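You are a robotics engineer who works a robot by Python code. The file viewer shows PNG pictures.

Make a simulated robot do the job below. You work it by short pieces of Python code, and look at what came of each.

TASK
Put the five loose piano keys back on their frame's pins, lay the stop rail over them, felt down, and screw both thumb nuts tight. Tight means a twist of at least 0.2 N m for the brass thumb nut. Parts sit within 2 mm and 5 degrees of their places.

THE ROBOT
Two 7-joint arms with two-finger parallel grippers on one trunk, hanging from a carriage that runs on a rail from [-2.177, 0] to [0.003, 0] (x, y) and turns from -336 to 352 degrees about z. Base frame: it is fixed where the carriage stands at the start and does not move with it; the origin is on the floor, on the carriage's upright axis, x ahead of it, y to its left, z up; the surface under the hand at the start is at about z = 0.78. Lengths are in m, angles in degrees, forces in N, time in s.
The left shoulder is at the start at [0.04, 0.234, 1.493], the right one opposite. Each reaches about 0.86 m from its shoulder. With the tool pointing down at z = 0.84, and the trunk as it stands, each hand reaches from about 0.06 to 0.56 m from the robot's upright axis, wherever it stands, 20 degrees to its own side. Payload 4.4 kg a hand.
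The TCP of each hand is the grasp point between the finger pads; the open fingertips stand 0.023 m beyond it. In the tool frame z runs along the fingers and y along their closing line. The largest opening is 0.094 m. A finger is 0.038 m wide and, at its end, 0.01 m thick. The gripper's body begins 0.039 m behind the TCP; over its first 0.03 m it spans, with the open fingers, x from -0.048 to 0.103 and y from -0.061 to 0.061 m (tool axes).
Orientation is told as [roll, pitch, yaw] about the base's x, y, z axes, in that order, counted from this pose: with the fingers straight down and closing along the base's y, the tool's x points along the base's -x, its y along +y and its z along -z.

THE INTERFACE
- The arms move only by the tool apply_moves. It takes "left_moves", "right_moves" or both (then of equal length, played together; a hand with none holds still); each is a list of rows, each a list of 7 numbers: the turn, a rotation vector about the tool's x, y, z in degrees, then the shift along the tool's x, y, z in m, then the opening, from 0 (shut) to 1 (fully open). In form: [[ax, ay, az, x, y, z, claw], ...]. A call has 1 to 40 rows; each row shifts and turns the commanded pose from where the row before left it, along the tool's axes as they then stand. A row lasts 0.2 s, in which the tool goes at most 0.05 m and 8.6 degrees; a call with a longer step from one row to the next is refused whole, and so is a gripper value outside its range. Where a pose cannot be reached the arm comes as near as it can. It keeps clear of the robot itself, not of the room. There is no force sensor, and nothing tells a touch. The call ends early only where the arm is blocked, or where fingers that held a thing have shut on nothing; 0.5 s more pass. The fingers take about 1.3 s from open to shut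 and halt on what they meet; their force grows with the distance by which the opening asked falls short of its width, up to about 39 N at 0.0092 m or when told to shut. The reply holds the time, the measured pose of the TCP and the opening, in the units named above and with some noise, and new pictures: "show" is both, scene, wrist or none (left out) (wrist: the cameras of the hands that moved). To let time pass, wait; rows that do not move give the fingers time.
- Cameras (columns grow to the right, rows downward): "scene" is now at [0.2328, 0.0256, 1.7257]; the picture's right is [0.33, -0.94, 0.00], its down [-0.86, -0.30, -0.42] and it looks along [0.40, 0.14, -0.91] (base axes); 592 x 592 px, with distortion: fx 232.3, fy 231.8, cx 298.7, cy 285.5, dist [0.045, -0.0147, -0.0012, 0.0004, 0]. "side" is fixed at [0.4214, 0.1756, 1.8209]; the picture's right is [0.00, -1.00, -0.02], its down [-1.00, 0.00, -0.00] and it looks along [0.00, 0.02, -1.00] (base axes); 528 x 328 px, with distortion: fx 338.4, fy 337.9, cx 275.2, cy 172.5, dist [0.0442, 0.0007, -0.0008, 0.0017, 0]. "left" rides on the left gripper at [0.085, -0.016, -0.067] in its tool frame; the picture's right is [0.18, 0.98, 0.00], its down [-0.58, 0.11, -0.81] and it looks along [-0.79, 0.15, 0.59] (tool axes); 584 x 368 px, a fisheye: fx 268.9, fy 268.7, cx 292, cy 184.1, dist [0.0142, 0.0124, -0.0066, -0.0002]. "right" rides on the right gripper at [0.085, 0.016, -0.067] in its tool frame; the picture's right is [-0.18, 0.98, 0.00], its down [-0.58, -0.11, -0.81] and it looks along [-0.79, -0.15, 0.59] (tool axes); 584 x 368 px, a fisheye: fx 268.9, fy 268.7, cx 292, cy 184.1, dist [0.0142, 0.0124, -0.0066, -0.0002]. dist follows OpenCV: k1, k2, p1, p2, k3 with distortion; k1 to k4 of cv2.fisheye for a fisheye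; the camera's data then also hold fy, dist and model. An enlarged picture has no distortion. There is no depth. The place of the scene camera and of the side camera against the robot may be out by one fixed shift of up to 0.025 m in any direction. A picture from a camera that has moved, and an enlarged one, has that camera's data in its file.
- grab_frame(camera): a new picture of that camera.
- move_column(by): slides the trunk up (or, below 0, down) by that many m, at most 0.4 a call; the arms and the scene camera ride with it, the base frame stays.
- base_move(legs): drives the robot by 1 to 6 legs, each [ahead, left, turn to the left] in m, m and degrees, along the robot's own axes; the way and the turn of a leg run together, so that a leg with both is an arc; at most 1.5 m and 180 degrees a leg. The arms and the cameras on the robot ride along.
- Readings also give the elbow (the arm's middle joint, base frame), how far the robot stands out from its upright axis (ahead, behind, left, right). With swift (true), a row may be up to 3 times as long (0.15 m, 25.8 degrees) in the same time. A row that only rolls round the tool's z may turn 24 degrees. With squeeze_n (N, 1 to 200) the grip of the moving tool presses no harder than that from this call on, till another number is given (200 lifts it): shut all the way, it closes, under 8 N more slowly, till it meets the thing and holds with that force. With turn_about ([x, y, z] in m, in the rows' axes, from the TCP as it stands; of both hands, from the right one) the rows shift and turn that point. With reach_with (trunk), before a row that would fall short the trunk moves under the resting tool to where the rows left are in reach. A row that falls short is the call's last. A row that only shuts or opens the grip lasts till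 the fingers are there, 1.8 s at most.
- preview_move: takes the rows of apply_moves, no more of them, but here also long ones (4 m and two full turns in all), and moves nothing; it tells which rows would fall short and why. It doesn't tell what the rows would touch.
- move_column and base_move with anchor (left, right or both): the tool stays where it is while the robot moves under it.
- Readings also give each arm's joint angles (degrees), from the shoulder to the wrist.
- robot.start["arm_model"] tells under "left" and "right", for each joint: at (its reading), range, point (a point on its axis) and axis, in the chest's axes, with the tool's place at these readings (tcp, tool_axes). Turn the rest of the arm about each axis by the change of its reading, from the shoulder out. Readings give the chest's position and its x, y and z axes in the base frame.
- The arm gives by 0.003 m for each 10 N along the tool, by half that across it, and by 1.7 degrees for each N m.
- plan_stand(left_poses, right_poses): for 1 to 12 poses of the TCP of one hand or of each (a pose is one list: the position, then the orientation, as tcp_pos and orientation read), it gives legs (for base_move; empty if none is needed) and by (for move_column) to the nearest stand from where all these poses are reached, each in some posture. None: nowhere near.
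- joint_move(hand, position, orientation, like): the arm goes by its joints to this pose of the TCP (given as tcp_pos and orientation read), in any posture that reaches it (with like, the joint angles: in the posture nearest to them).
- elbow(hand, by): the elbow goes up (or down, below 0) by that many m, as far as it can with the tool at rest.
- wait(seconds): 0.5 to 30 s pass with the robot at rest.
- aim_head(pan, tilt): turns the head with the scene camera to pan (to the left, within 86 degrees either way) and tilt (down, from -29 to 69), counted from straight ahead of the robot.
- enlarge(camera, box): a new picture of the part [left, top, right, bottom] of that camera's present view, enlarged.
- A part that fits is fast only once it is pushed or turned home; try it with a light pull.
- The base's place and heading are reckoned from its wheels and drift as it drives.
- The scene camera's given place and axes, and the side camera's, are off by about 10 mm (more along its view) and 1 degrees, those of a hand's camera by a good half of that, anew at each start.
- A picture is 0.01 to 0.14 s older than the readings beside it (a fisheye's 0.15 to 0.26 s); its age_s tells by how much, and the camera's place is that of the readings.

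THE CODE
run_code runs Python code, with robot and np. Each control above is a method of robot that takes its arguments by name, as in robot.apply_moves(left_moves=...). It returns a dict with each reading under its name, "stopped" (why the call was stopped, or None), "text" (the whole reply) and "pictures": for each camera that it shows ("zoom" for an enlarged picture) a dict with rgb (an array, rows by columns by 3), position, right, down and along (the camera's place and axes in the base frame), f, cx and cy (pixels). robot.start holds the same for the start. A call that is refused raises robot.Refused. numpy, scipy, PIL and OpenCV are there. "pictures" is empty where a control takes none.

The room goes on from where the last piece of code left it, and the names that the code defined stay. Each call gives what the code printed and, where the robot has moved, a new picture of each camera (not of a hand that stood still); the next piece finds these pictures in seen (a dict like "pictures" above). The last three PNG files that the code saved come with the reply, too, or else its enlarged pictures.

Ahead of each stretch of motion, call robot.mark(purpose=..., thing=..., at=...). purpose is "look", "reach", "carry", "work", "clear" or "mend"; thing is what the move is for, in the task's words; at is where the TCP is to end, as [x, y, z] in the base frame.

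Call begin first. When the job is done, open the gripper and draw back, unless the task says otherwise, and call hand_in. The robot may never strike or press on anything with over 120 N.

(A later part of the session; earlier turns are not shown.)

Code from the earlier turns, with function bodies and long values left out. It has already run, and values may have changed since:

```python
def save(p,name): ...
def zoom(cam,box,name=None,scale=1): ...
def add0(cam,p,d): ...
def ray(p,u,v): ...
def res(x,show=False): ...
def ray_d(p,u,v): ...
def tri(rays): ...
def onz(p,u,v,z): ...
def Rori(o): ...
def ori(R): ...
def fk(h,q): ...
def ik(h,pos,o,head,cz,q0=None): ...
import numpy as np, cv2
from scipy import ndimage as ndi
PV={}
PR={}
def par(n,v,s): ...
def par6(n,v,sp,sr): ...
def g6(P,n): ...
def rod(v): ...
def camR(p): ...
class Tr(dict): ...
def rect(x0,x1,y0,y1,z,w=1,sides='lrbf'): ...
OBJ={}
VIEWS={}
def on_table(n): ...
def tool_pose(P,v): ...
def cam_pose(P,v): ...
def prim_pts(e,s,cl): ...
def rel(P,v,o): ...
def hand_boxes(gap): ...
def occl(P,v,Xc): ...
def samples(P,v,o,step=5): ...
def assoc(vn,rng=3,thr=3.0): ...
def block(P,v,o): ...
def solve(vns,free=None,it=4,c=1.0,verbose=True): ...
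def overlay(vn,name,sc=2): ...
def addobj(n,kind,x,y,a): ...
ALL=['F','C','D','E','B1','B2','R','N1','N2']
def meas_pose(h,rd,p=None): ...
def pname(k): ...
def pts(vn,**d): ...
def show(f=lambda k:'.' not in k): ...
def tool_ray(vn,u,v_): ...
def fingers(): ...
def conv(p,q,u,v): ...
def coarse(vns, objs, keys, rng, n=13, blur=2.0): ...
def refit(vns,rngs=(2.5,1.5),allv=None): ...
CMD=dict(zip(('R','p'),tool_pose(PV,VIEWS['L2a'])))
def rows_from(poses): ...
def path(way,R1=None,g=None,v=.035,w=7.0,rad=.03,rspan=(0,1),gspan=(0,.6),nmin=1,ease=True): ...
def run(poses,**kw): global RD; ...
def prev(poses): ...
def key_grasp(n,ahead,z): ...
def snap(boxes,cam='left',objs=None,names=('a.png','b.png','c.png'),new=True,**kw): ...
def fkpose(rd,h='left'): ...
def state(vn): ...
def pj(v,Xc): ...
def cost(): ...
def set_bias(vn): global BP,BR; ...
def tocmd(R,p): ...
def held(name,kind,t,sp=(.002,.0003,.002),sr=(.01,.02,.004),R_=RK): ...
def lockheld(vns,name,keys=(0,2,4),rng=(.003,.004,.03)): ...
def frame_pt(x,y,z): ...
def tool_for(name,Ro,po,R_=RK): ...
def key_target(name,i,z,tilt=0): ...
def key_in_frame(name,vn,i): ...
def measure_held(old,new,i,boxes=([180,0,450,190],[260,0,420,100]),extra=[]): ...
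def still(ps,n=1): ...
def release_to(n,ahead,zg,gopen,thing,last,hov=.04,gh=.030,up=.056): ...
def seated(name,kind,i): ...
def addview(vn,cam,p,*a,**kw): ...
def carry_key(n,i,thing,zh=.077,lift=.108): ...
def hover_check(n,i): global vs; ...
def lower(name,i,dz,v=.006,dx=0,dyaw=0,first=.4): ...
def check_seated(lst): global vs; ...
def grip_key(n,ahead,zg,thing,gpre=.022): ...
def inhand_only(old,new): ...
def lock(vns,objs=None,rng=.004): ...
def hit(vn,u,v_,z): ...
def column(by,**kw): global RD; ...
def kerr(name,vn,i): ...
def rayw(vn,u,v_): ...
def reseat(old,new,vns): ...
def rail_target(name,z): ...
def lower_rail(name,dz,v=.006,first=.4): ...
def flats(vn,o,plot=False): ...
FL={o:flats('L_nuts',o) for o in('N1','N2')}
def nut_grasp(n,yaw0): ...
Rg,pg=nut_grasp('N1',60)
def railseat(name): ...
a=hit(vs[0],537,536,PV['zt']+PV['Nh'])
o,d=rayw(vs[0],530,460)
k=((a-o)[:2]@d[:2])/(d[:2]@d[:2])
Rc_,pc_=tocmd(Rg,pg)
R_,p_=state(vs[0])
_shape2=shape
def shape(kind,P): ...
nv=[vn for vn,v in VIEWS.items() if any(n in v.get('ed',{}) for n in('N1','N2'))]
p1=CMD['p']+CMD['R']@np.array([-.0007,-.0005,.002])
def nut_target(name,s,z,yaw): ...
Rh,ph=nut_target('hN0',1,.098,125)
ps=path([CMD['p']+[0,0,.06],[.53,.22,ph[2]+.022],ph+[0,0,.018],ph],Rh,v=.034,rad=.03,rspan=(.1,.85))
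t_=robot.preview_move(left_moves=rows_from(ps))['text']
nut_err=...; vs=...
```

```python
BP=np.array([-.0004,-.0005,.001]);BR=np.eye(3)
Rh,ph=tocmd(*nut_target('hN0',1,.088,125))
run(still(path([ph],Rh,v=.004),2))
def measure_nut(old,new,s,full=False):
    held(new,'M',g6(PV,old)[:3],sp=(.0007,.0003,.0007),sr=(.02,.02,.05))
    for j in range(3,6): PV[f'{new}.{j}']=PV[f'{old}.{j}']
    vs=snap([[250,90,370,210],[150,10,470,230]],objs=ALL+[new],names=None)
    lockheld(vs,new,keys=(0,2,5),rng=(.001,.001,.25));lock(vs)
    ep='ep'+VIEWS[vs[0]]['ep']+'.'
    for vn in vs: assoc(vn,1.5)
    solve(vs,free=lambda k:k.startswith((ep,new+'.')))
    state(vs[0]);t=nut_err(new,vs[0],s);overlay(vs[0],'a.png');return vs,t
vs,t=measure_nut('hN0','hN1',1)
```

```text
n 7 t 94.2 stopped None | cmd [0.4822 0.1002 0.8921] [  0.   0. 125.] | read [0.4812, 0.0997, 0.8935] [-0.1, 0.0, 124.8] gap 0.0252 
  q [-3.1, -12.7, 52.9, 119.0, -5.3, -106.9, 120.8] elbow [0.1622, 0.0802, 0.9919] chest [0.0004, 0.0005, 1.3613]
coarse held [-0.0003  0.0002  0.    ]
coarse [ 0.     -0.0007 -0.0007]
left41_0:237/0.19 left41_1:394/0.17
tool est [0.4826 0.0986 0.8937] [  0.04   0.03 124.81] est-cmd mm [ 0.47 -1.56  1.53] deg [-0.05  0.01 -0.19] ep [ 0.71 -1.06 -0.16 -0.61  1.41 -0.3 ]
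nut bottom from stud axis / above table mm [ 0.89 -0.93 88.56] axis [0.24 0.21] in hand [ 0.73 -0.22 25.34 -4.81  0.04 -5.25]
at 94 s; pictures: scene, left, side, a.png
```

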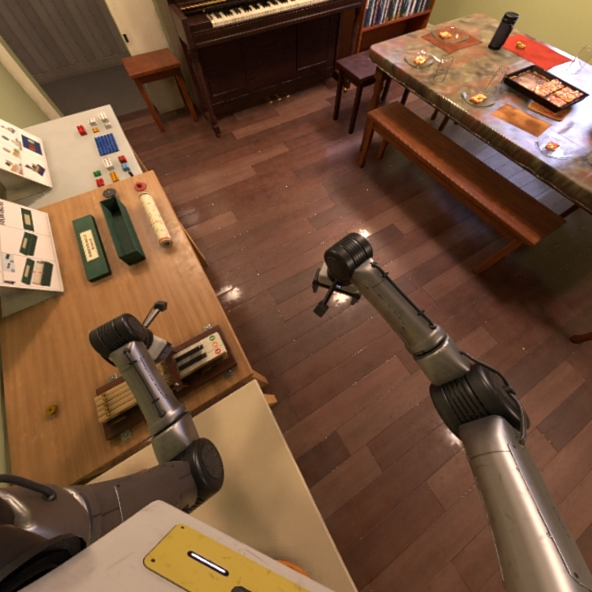

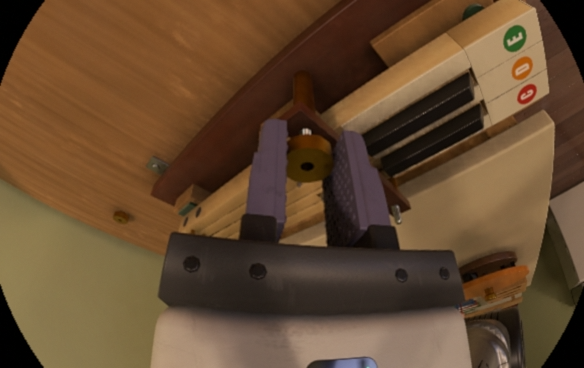

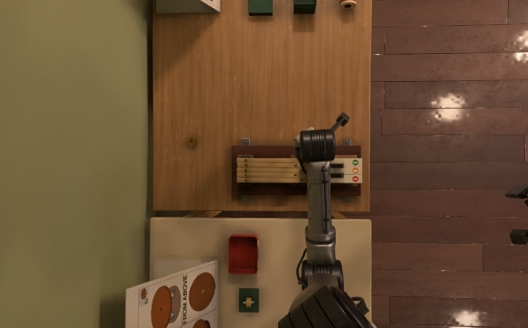

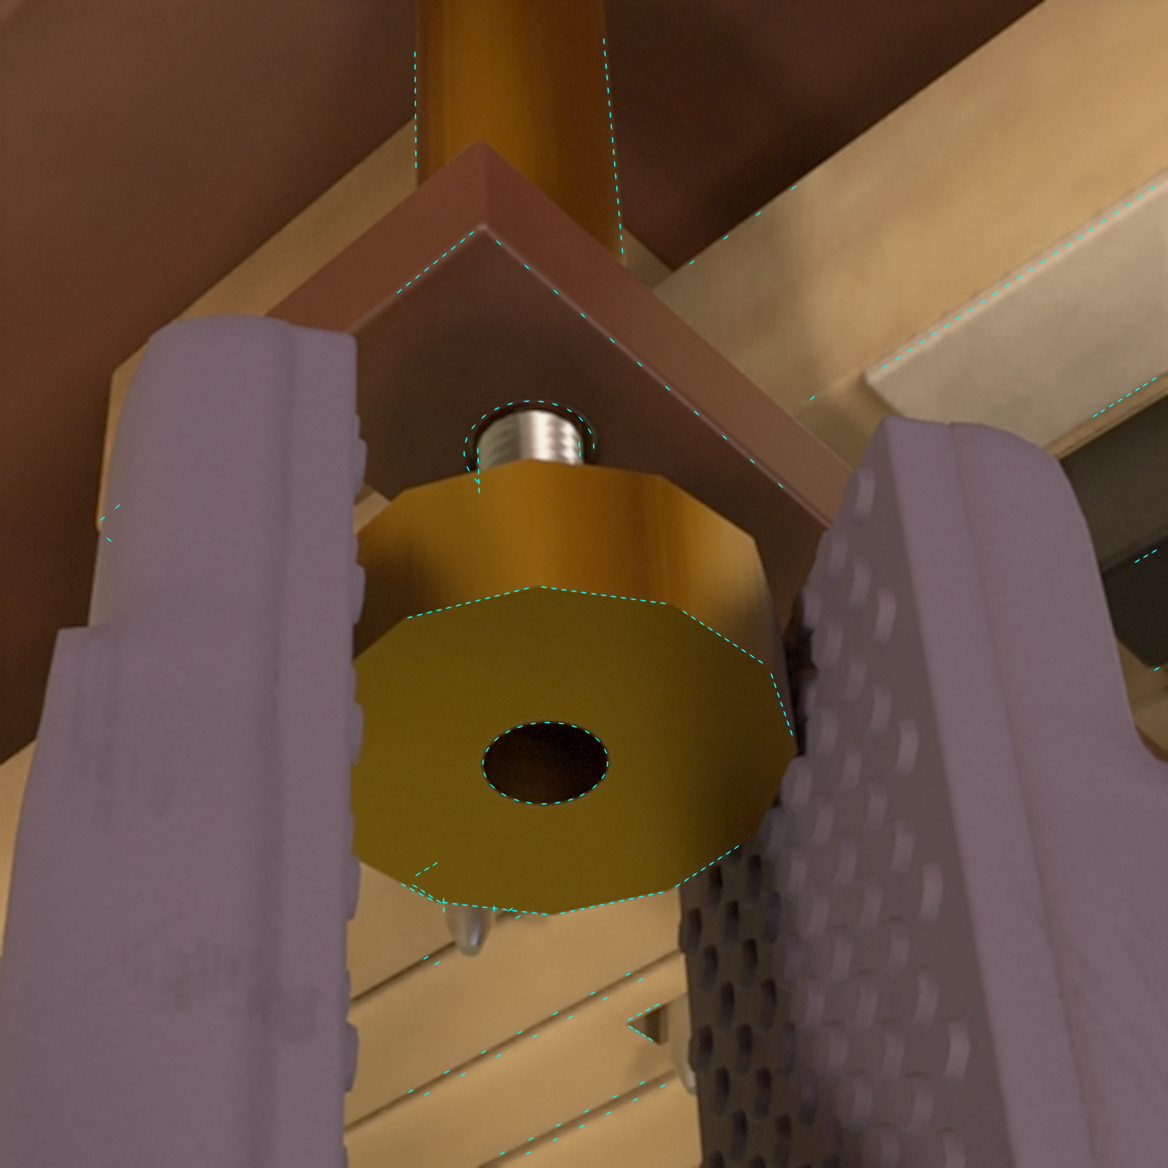

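```python
v2=snap([[340,40,500,200],[170,170,260,250],[430,10,550,130],[360,160,430,240],[278,128,340,190]],objs=ALL+['hN1'],names=None,new=False)
vc=snap([[125,310,223,408]],cam='scene',new=False,names=('b.png',),objs=ALL+['hN1'],lv=vs[0])
for vn in vc: VIEWS.pop(vn)
for j in(3,4): PR[f'hN1.{j}']=(0,.004)
refit(vs+v2);state(vs[0]);nut_err('hN1',vs[0],1);nut_err('hN0','left40_0',1);overlay(v2[4],'a.png');overlay(v2[0],'c.png')
show(lambda k:k.startswith(('hN','F.','sR','left','zst','NV','Nh')))
```

```text
left41_0:238/0.21 left41_1:394/0.14 left41_2:401/0.20 left41_3:77/0.13 left41_4:348/0.19 left41_5:91/0.11 left41_6:213/0.12
tool est [0.4824 0.0989 0.8939] [ -0.12   0.17 124.87] est-cmd mm [ 0.26 -1.28  1.79] deg [-0.07 -0.2  -0.13] ep [ 0.49 -0.78  0.1  -1.02 -2.29  0.65]
nut bottom from stud axis / above table mm [ 0.67 -0.72 88.71] axis [0.1  0.11] in hand [ 0.64 -0.15 25.47 -4.72 -2.42 -4.6 ]
nut bottom from stud axis / above table mm [  0.2   -0.17 100.96] axis [-0.17 -0.14] in hand [ 1.13 -0.22 25.19  2.04 -0.73  5.88]
zst=89.43(0.09)  Nh=12.76(0.08)  F.x=428.34(0.17)  F.y=123.14(0.21)  F.a=0.59(0.68)  left.0=-7.97(0.09)  left.1=-4.29(0.29)  left.2=-11.53(0.26)  left.3=12.60(0.54)  left.4=4.26(0.62)  left.5=-1.27(0.56)  sR.0=-0.40(0.05)  sR.1=0.06(0.07)  sR.2=0.35(0.14)  sR.3=-5.10(5.39)  sR.4=-0.63(0.95)  sR.5=2.51(0.55)  NV=13.02(0.01)  hN0.0=1.13(0.30)  hN0.1=-0.22(0.10)  hN0.2=25.19(0.38)  hN0.3=2.04(1.93)  hN0.4=-0.73(2.33)  hN0.5=5.88(5.73)  hN1.0=0.64(0.24)  hN1.1=-0.15(0.08)  hN1.2=25.47(0.34)  hN1.3=-4.72(1.00)  hN1.4=-2.42(1.41)  hN1.5=-4.60(2.35)
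at 94 s; pictures: b.png, a.png, c.png
```

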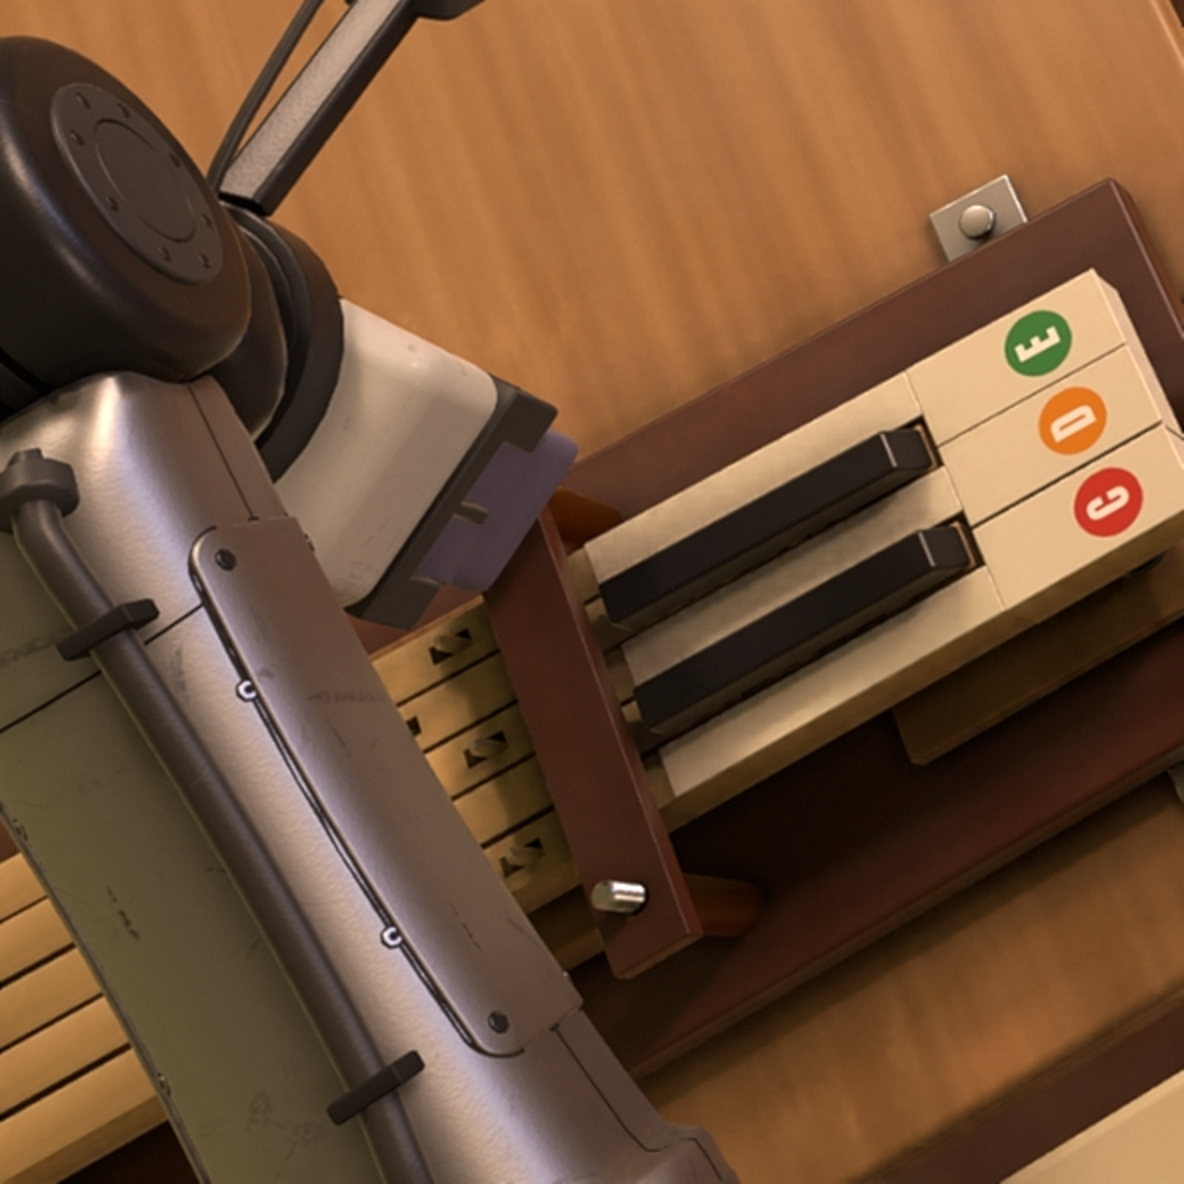

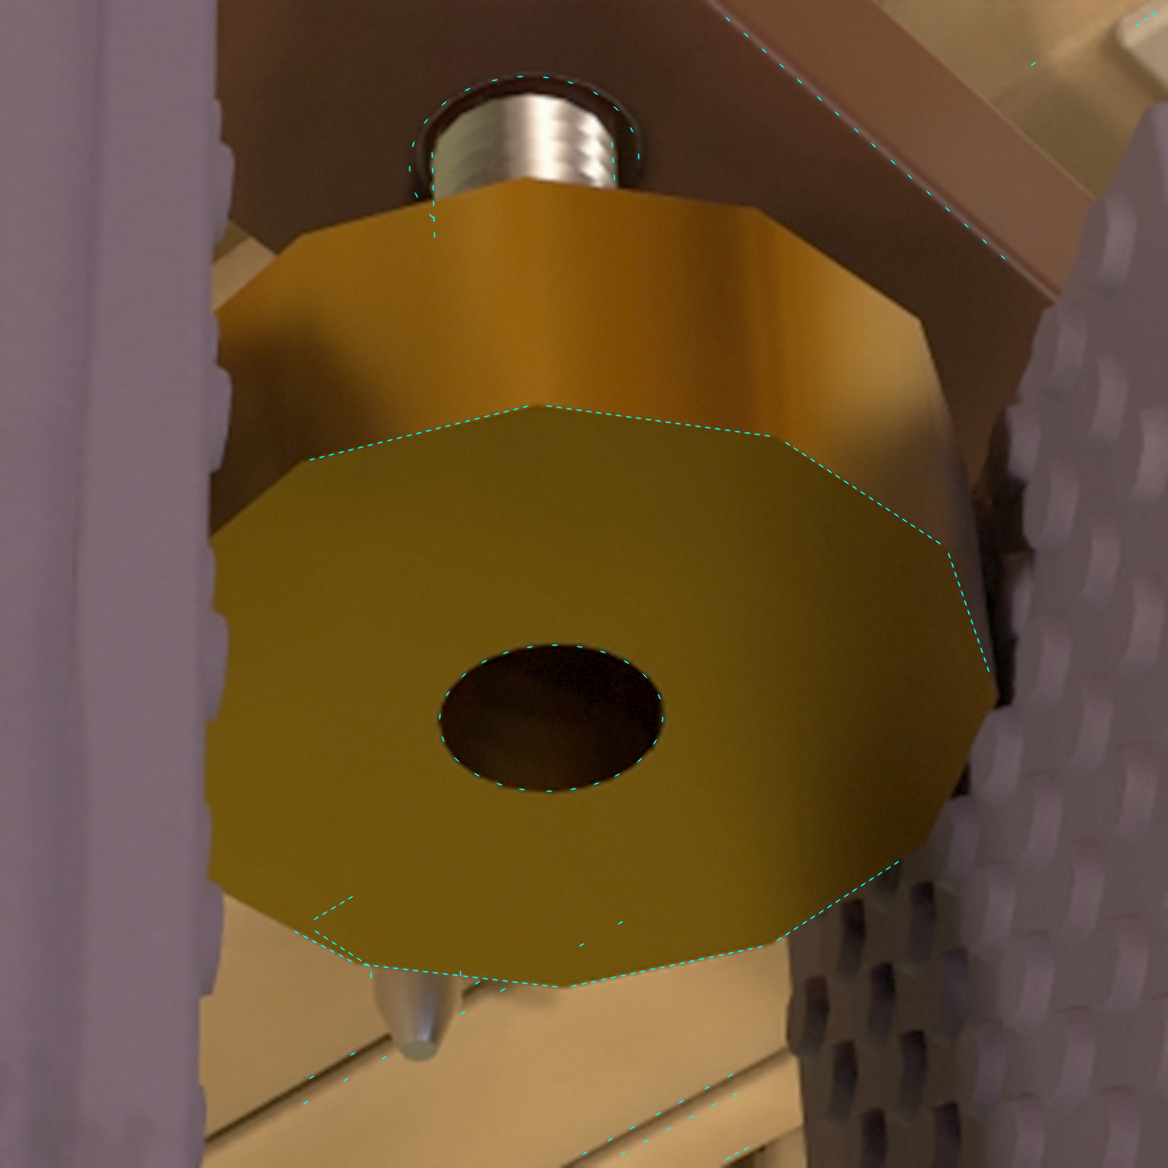

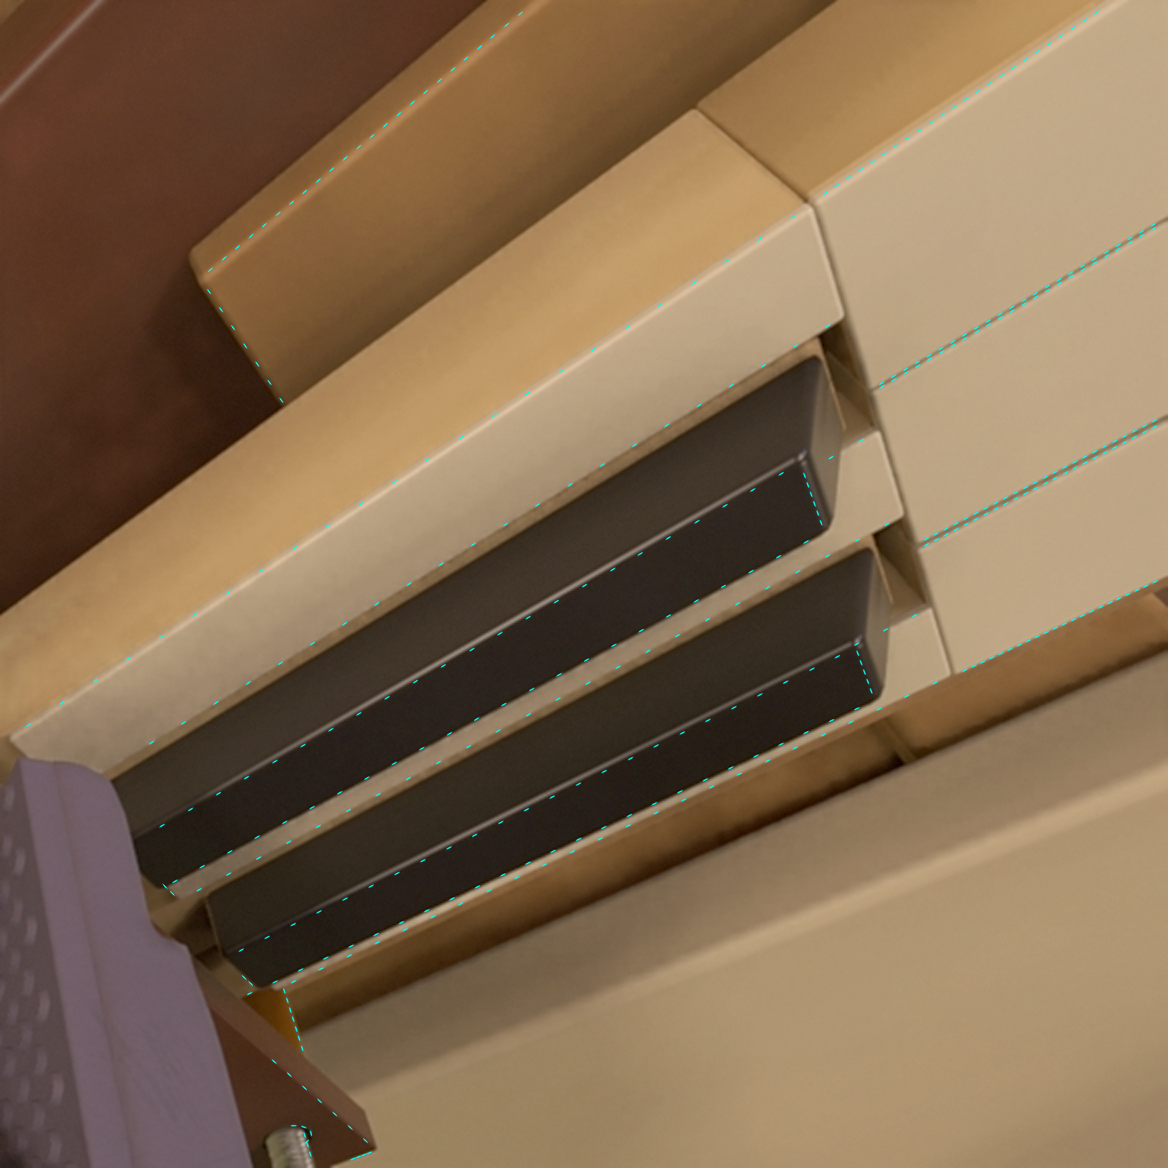

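```python
robot.mark(purpose='work',thing='first thumb nut',at=list(map(float,frame_pt(PV['xpo'],PV['ypo'],.076+.0255))))
p1=CMD['p']+[-.0006,.0007,-.0003];p2=p1+[0,0,-.002]
run(still([(CMD['R'],p1,0.),(CMD['R'],p2,0.)],2))
def measure_nut(old,new,s):
    held(new,'M',g6(PV,old)[:3],sp=(.0007,.0003,.0007),sr=(.01,.01,.3))
    for j in range(3,6): PV[f'{new}.{j}']=PV[f'{old}.{j}']
    vs=snap([[250,90,370,210],[150,10,470,230],[278,128,340,190],[340,40,520,220],[80,40,260,220]],objs=ALL+[new],names=None)
    lockheld(vs[:1],new,keys=(0,2,5),rng=(.001,.001,.25));lock([vs[1],vs[3],vs[4]],rng=.003)
    ep='ep'+VIEWS[vs[0]]['ep']+'.'
    for r_ in(3,1.5):
        for vn in vs: assoc(vn,r_)
        solve(vs,free=lambda k:k.startswith((ep,new+'.')),verbose=r_<2)
    state(vs[0]);t=nut_err(new,vs[0],s);overlay(vs[0],'a.png');return vs,t
vs,t=measure_nut('hN1','hN2',1)
```

```text
n 4 t 95.1 stopped None | cmd [0.4816 0.1009 0.8898] [  0.   0. 125.] | read [0.4825, 0.0993, 0.8913] [-0.1, 0.0, 124.8] gap 0.0252 
  q [-3.1, -12.8, 53.0, 118.8, -5.3, -106.5, 120.8] elbow [0.1605, 0.0813, 0.9925] chest [0.0004, 0.0005, 1.3613]
coarse held [-0.0002  0.0002  0.0417]
coarse [-0.0015  0.     -0.001 ]
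left42_0:234/0.19 left42_1:390/0.15 left42_2:214/0.12 left42_3:401/0.13 left42_4:89/0.15
tool est [0.482  0.0995 0.8912] [ -0.07   0.1  124.85] est-cmd mm [ 0.47 -1.42  1.33] deg [-0.04 -0.11 -0.15] ep [-0.85 -0.55 -0.54 -1.06  0.11  0.2 ]
nut bottom from stud axis / above table mm [ 0.26 -0.17 85.98] axis [0.18 0.08] in hand [ 0.66 -0.15 25.44 -4.55 -2.35 -3.82]
at 95 s; pictures: scene, side, a.png
```

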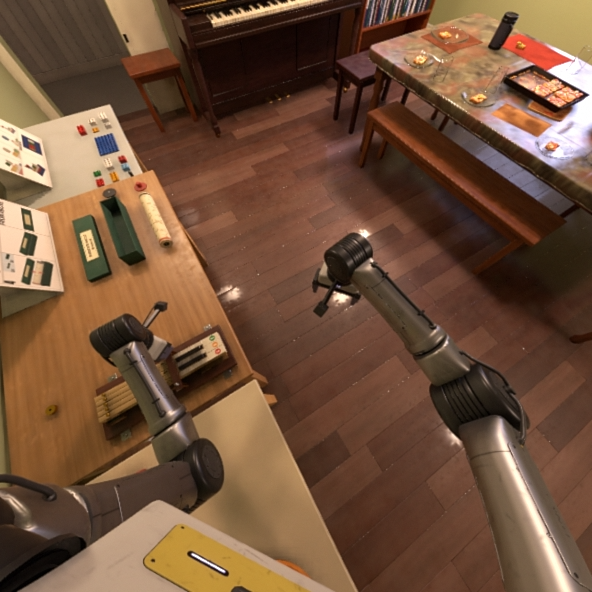

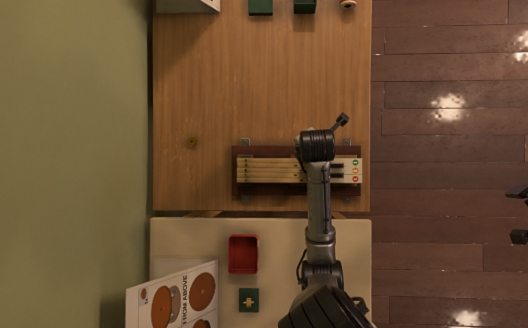

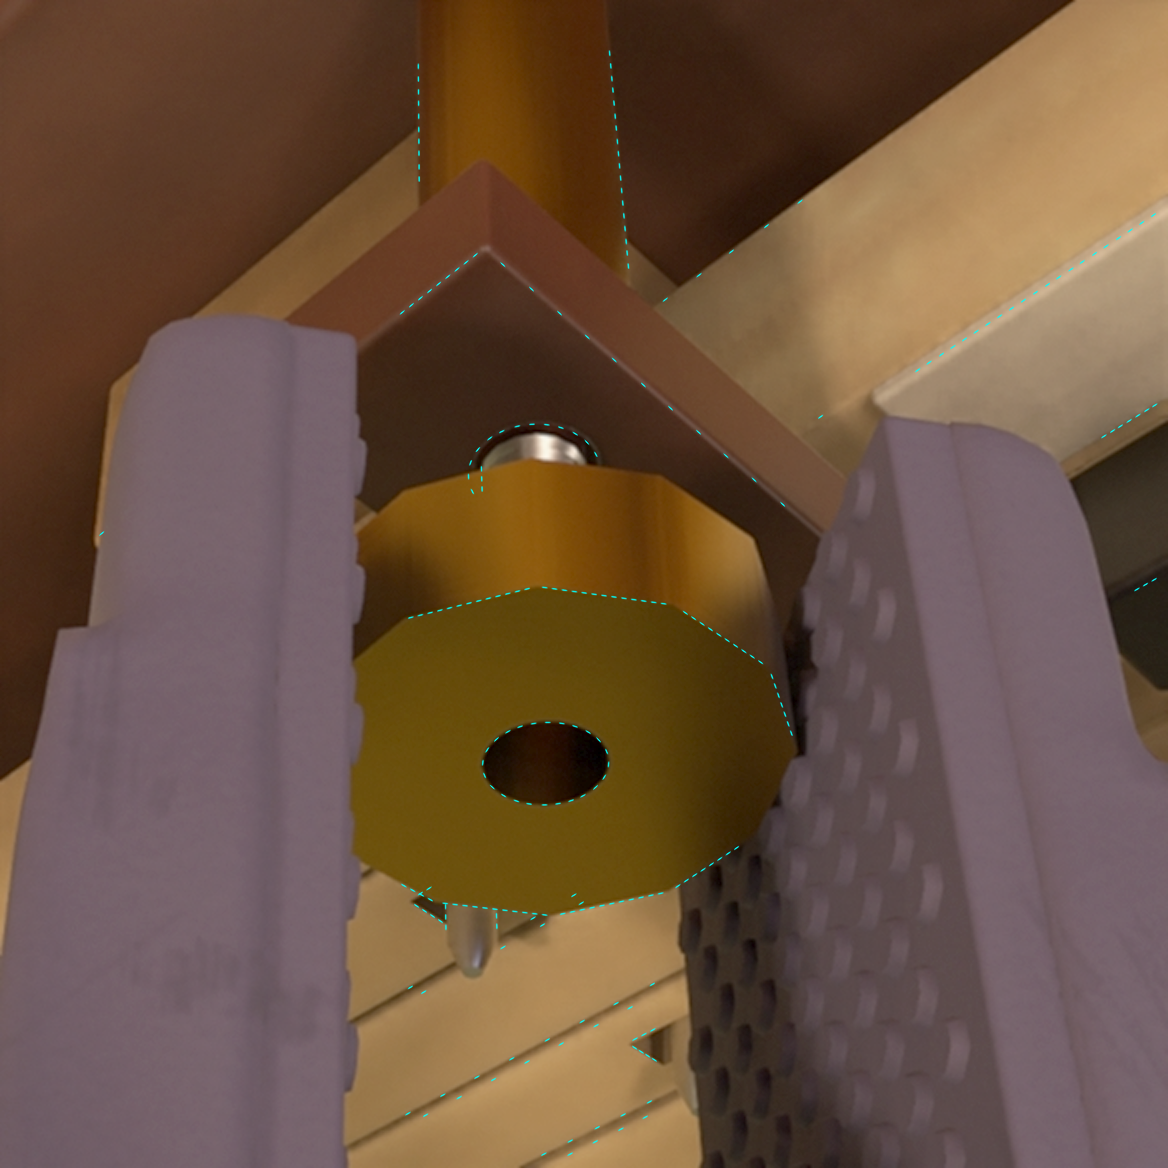

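```python
NK=[2]
def mn(s):
    NK[0]+=1;return measure_nut(f'hN{NK[0]-1}',f'hN{NK[0]}',s)
for k in range(3):
    z0=t[2]
    run(still([(CMD['R'],CMD['p']+[0,0,-.0022],0.)],2))
    vs,t=mn(1)
    if z0-t[2]<.0015: break
```

```text
n 3 t 95.8 stopped None | cmd [0.4816 0.1009 0.8876] [  0.   0. 125.] | read [0.4816, 0.1003, 0.8884] [-0.1, 0.1, 124.8] gap 0.0252 
  q [-3.2, -12.9, 53.1, 118.4, -5.3, -106.1, 120.8] elbow [0.1605, 0.0813, 0.9925] chest [0.0004, 0.0005, 1.3613]
coarse held [0. 0. 0.]
coarse [-0.0005  0.     -0.001 ]
left43_0:237/0.20 left43_1:383/0.15 left43_2:209/0.12 left43_3:399/0.14 left43_4:83/0.11
tool est [0.4821 0.0991 0.8891] [ -0.07   0.11 124.85] est-cmd mm [ 0.58 -1.74  1.43] deg [-0.05 -0.12 -0.15] ep [ 0.19 -0.79 -0.33  0.26 -0.12  0.32]
nut bottom from stud axis / above table mm [ 0.35 -0.49 83.86] axis [0.21 0.11] in hand [ 0.64 -0.13 25.46 -5.34 -2.4  -4.52]
n 3 t 96.5 stopped None | cmd [0.4816 0.1009 0.8854] [  0.   0. 125.] | read [0.4814, 0.0999, 0.8866] [-0.2, 0.1, 124.8] gap 0.0252 
  q [-3.3, -13.0, 53.1, 118.1, -5.2, -105.5, 120.7] elbow [0.1599, 0.0827, 0.9915] chest [0.0006, 0.0004, 1.3613]
coarse held [0. 0. 0.]
coarse [-0.0005 -0.0005 -0.0005]
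left44_0:235/0.20 left44_1:373/0.16 left44_2:213/0.14 left44_3:401/0.13 left44_4:78/0.12
tool est [0.4819 0.0993 0.8867] [ -0.08   0.11 124.85] est-cmd mm [ 0.36 -1.56  1.23] deg [-0.04 -0.13 -0.15] ep [-0.22 -0.79 -0.42 -0.27  1.58 -0.05]
nut bottom from stud axis / above table mm [ 0.16 -0.31 81.48] axis [0.17 0.09] in hand [ 0.66 -0.15 25.44 -4.86 -2.31 -4.85]
n 3 t 97.2 stopped None | cmd [0.4816 0.1009 0.8832] [  0.   0. 125.] | read [0.4814, 0.0999, 0.8866] [-0.2, 0.1, 124.8] gap 0.0252 
  q [-3.3, -13.0, 53.1, 118.0, -5.2, -105.5, 120.7] elbow [0.1615, 0.0794, 0.9889] chest [0.0005, 0.0005, 1.3614]
coarse held [0.0003 0.0003 0.    ]
coarse [-0.001   0.     -0.0015]
left45_0:241/0.22 left45_1:367/0.16 left45_2:234/0.15 left45_3:398/0.13 left45_4:76/0.10
tool est [0.4819 0.0995 0.8861] [ -0.1    0.15 124.84] est-cmd mm [ 0.32 -1.35  2.86] deg [-0.07 -0.17 -0.16] ep [-0.25 -0.57 -0.96 -0.72  0.5  -0.18]
nut bottom from stud axis / above table mm [ 0.24 -0.27 80.49] axis [0.01 0.22] in hand [ 0.86 -0.14 25.86 -4.19  0.44 -4.95]
at 97 s; pictures: scene, left, side, a.png
```

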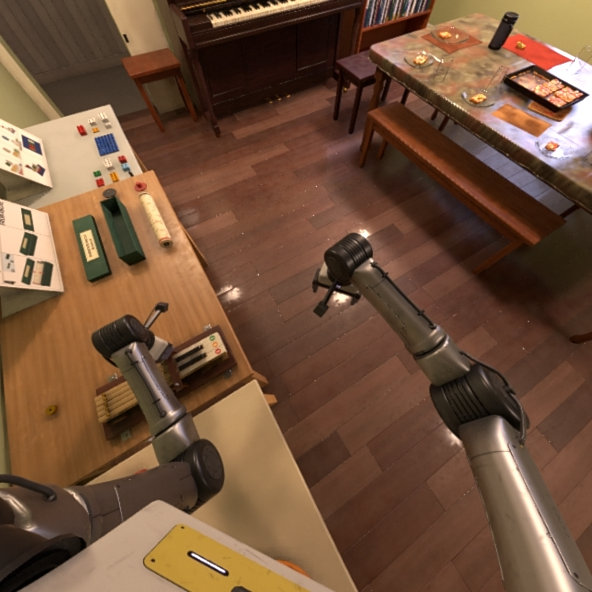

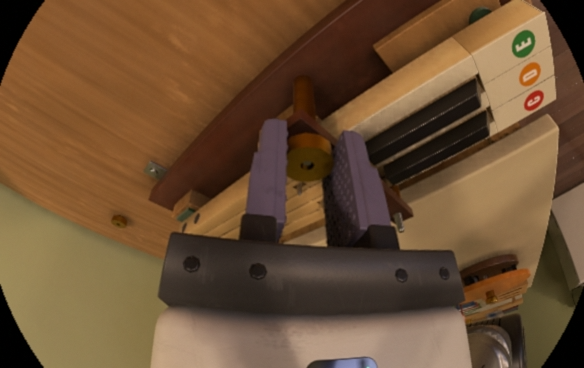

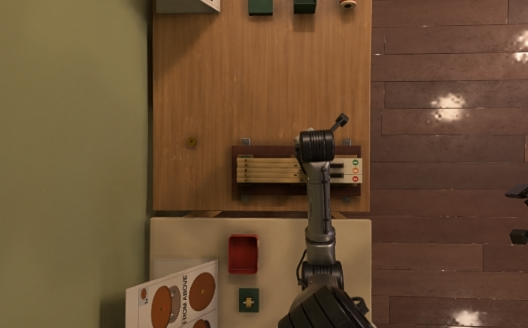

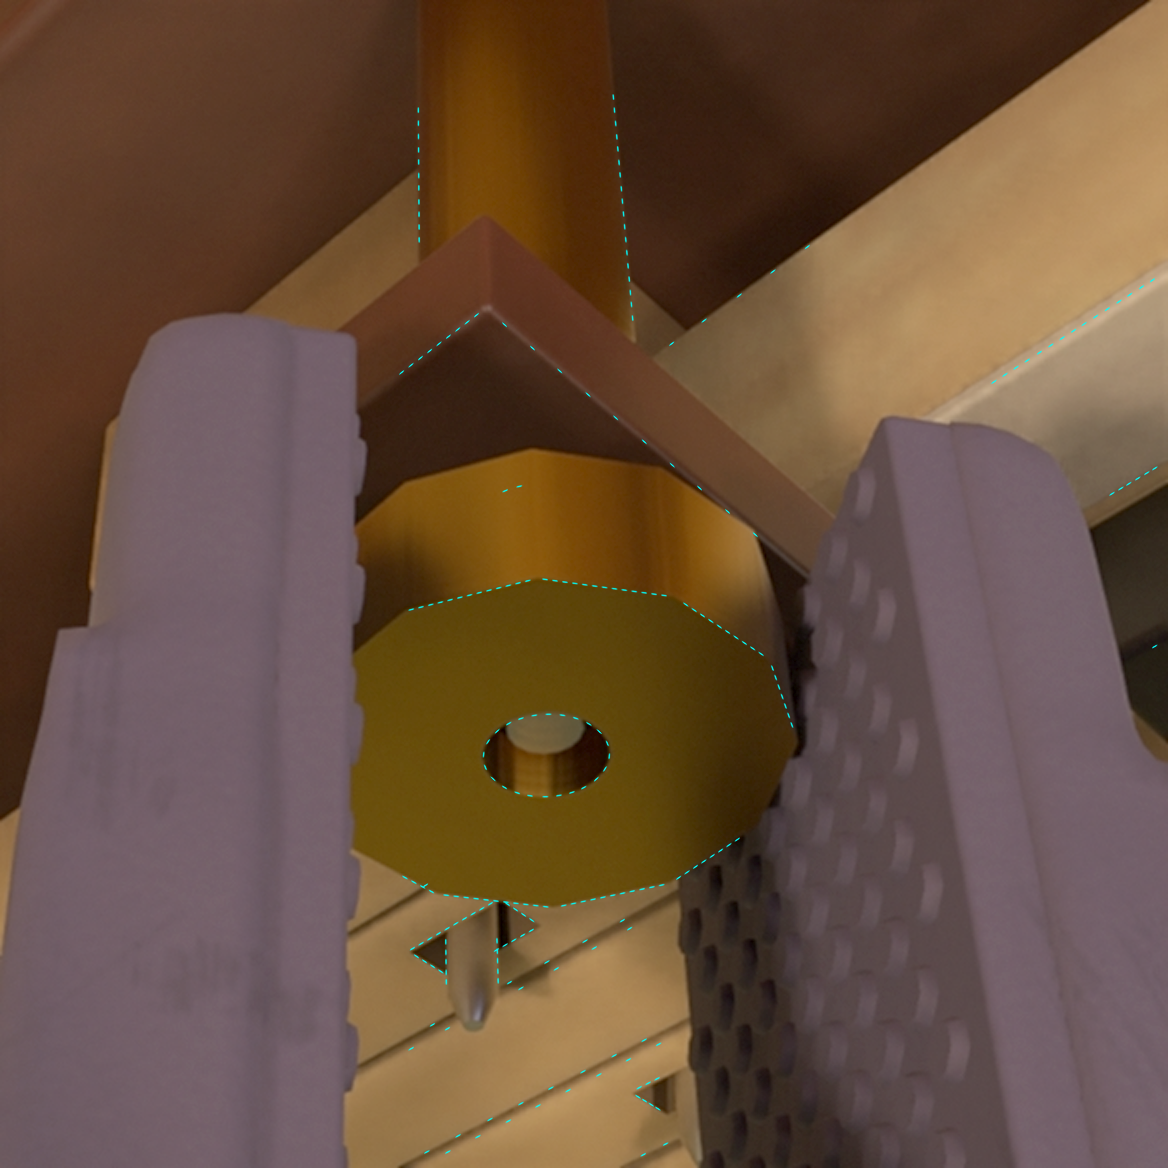

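```python
def roll(deg,step=20,g=None,pre=None):
    g=CMD['g'] if g is None else g;R,p=(CMD['R'],CMD['p']) if not pre else pre[-1][:2]
    n=int(np.ceil(abs(deg)/step));return (pre or [])+[(R@rod([0,0,np.radians(deg*(i+1)/n)]),p,g) for i in range(n)]
def allow(): print([l for l in RD['text'].split('\n') if 'allow' in l])
ps=roll(150,15,pre=[(CMD['R']@rod([0,0,np.radians(5)]),CMD['p']+[.0003,-.0004,0],0.)])
run(still(ps,2));allow()
vs,t=mn(1)
```

```text
n 13 t 100.1 stopped None | cmd [0.4819 0.1005 0.8832] [  0.   0. -30.] | read [0.4819, 0.0987, 0.885] [-0.2, 0.1, -30.2] gap 0.0252 
  q [-30.7, 27.5, 17.7, 117.8, 32.5, -91.8, 19.8] elbow [0.2577, 0.3375, 1.0646] chest [-0.0007, -0.0024, 1.3605]
["left joints allow a turn about the tool's z of: [240.0, -150.0]"]
coarse held [-0.0003  0.0002 -0.0417]
coarse [0. 0. 0.]
left46_0:157/0.18 left46_1:593/0.16 left46_2:166/0.12 left46_3:192/0.11 left46_4:414/0.17
tool est [0.4826 0.0993 0.8858] [ -0.29  -0.4  -29.79] est-cmd mm [ 0.78 -1.24  2.52] deg [-0.45 -0.2   0.21] ep [-0.08  0.72  0.1  -5.62 -7.86  6.31]
nut bottom from stud axis / above table mm [-0.24  0.13 80.13] axis [-0.22  0.05] in hand [ 0.69 -0.11 25.88 -6.29  3.12 -9.13]
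at 100 s; pictures: scene, left, side, a.png
```

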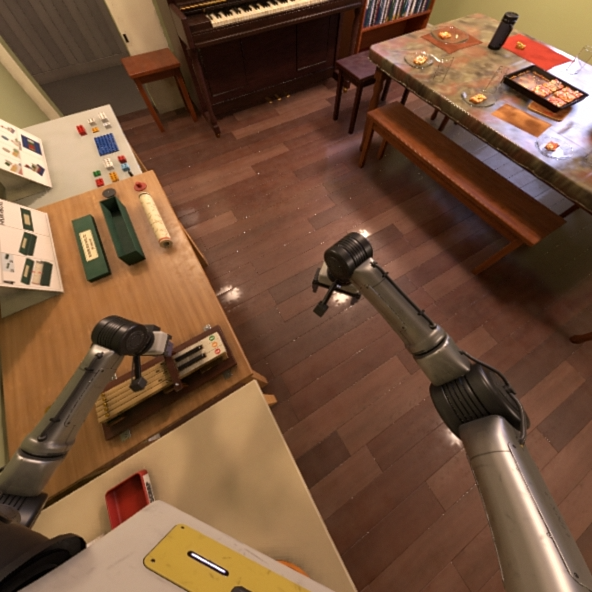

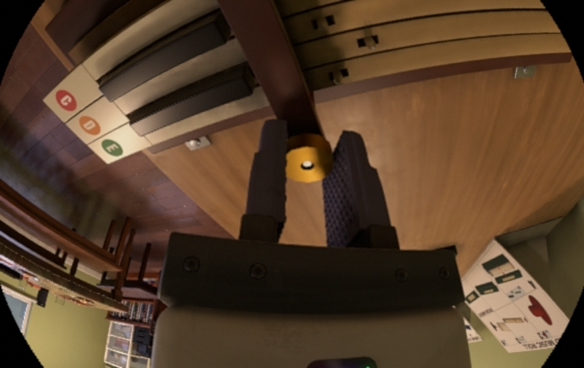

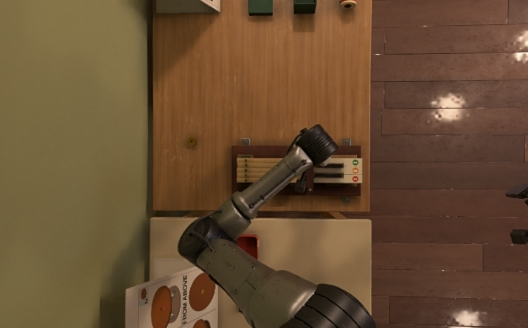

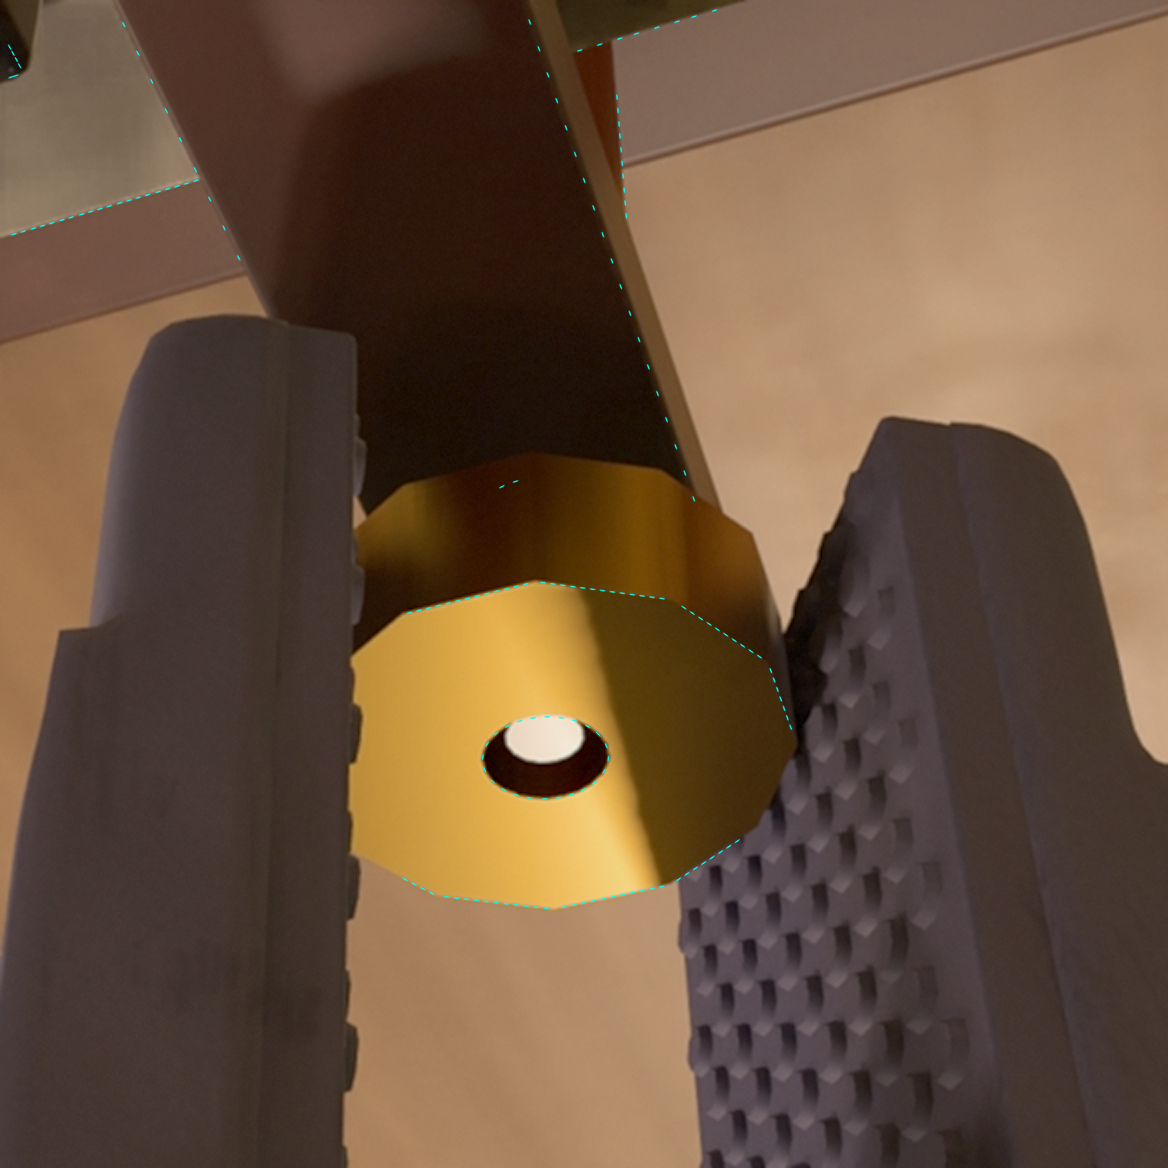

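```python
def stud_depth(vn,name):
    v=VIEWS[vn];R,t_,cl=rel(PV,v,name);im=v['p']['rgb'].astype(float)
    a0=np.arctan2(-cl[1],-cl[0]);th=a0+np.radians(np.arange(-75,76,5.));best=[]
    for d in np.arange(-.003,.006,.00002):
        def prof(r):
            uv=pj(v,np.c_[r*np.cos(th),r*np.sin(th),np.full(len(th),PV['Nh']-d)]@R.T+t_)-.5
            return np.stack([ndi.map_coordinates(im[:,:,c],[uv[:,1],uv[:,0]],order=1) for c in range(3)],-1)
        A,B=prof(.00196),prof(.00212)
        best.append((np.sqrt(np.linalg.norm(A-B,axis=1)).mean(),d))
    s,d=max(best);return round(d*1e3,2),round(s,1)
print(stud_depth('left45_2','hN5'),stud_depth('left46_2','hN6'))
TURN=155
run(still(roll(225,22),2));allow();TURN+=225
vs,t=mn(1);print(TURN,stud_depth(vs[2],f'hN{NK[0]}'))
```

```text
(np.float64(1.94), np.float64(7.4)) (np.float64(1.5), np.float64(15.8))
n 13 t 102.7 stopped None | cmd [0.4819 0.1005 0.8832] [  0.   0. 105.] | read [0.4824, 0.0994, 0.8848] [0.2, -0.1, 104.8] gap 0.025 
  q [-19.9, 77.2, -33.2, 117.7, 46.7, -53.2, -159.4] elbow [0.4827, 0.3469, 1.2559] chest [-0.0002, -0.0004, 1.362]
["left joints allow a turn about the tool's z of: [10.0, -360.0]"]
coarse held [ 0.     -0.0003 -0.0417]
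coarse [ 0.0005 -0.0015 -0.0015]
left47_0:189/0.14 left47_1:377/0.14 left47_2:183/0.12 left47_3:384/0.14
tool est [0.482  0.0997 0.8844] [  0.03  -0.05 106.21] est-cmd mm [ 0.14 -0.81  1.2 ] deg [0.04 0.04 1.21] ep [-0.86 -0.57 -1.12 -0.19 -1.66 23.04]
nut bottom from stud axis / above table mm [ 0.03 -0.16 79.26] axis [0.07 0.25] in hand [  0.77  -0.15  25.43  -1.87   4.64 -22.67]
380 (np.float64(0.9), np.float64(8.1))
at 103 s; pictures: scene, left, side, a.png
```

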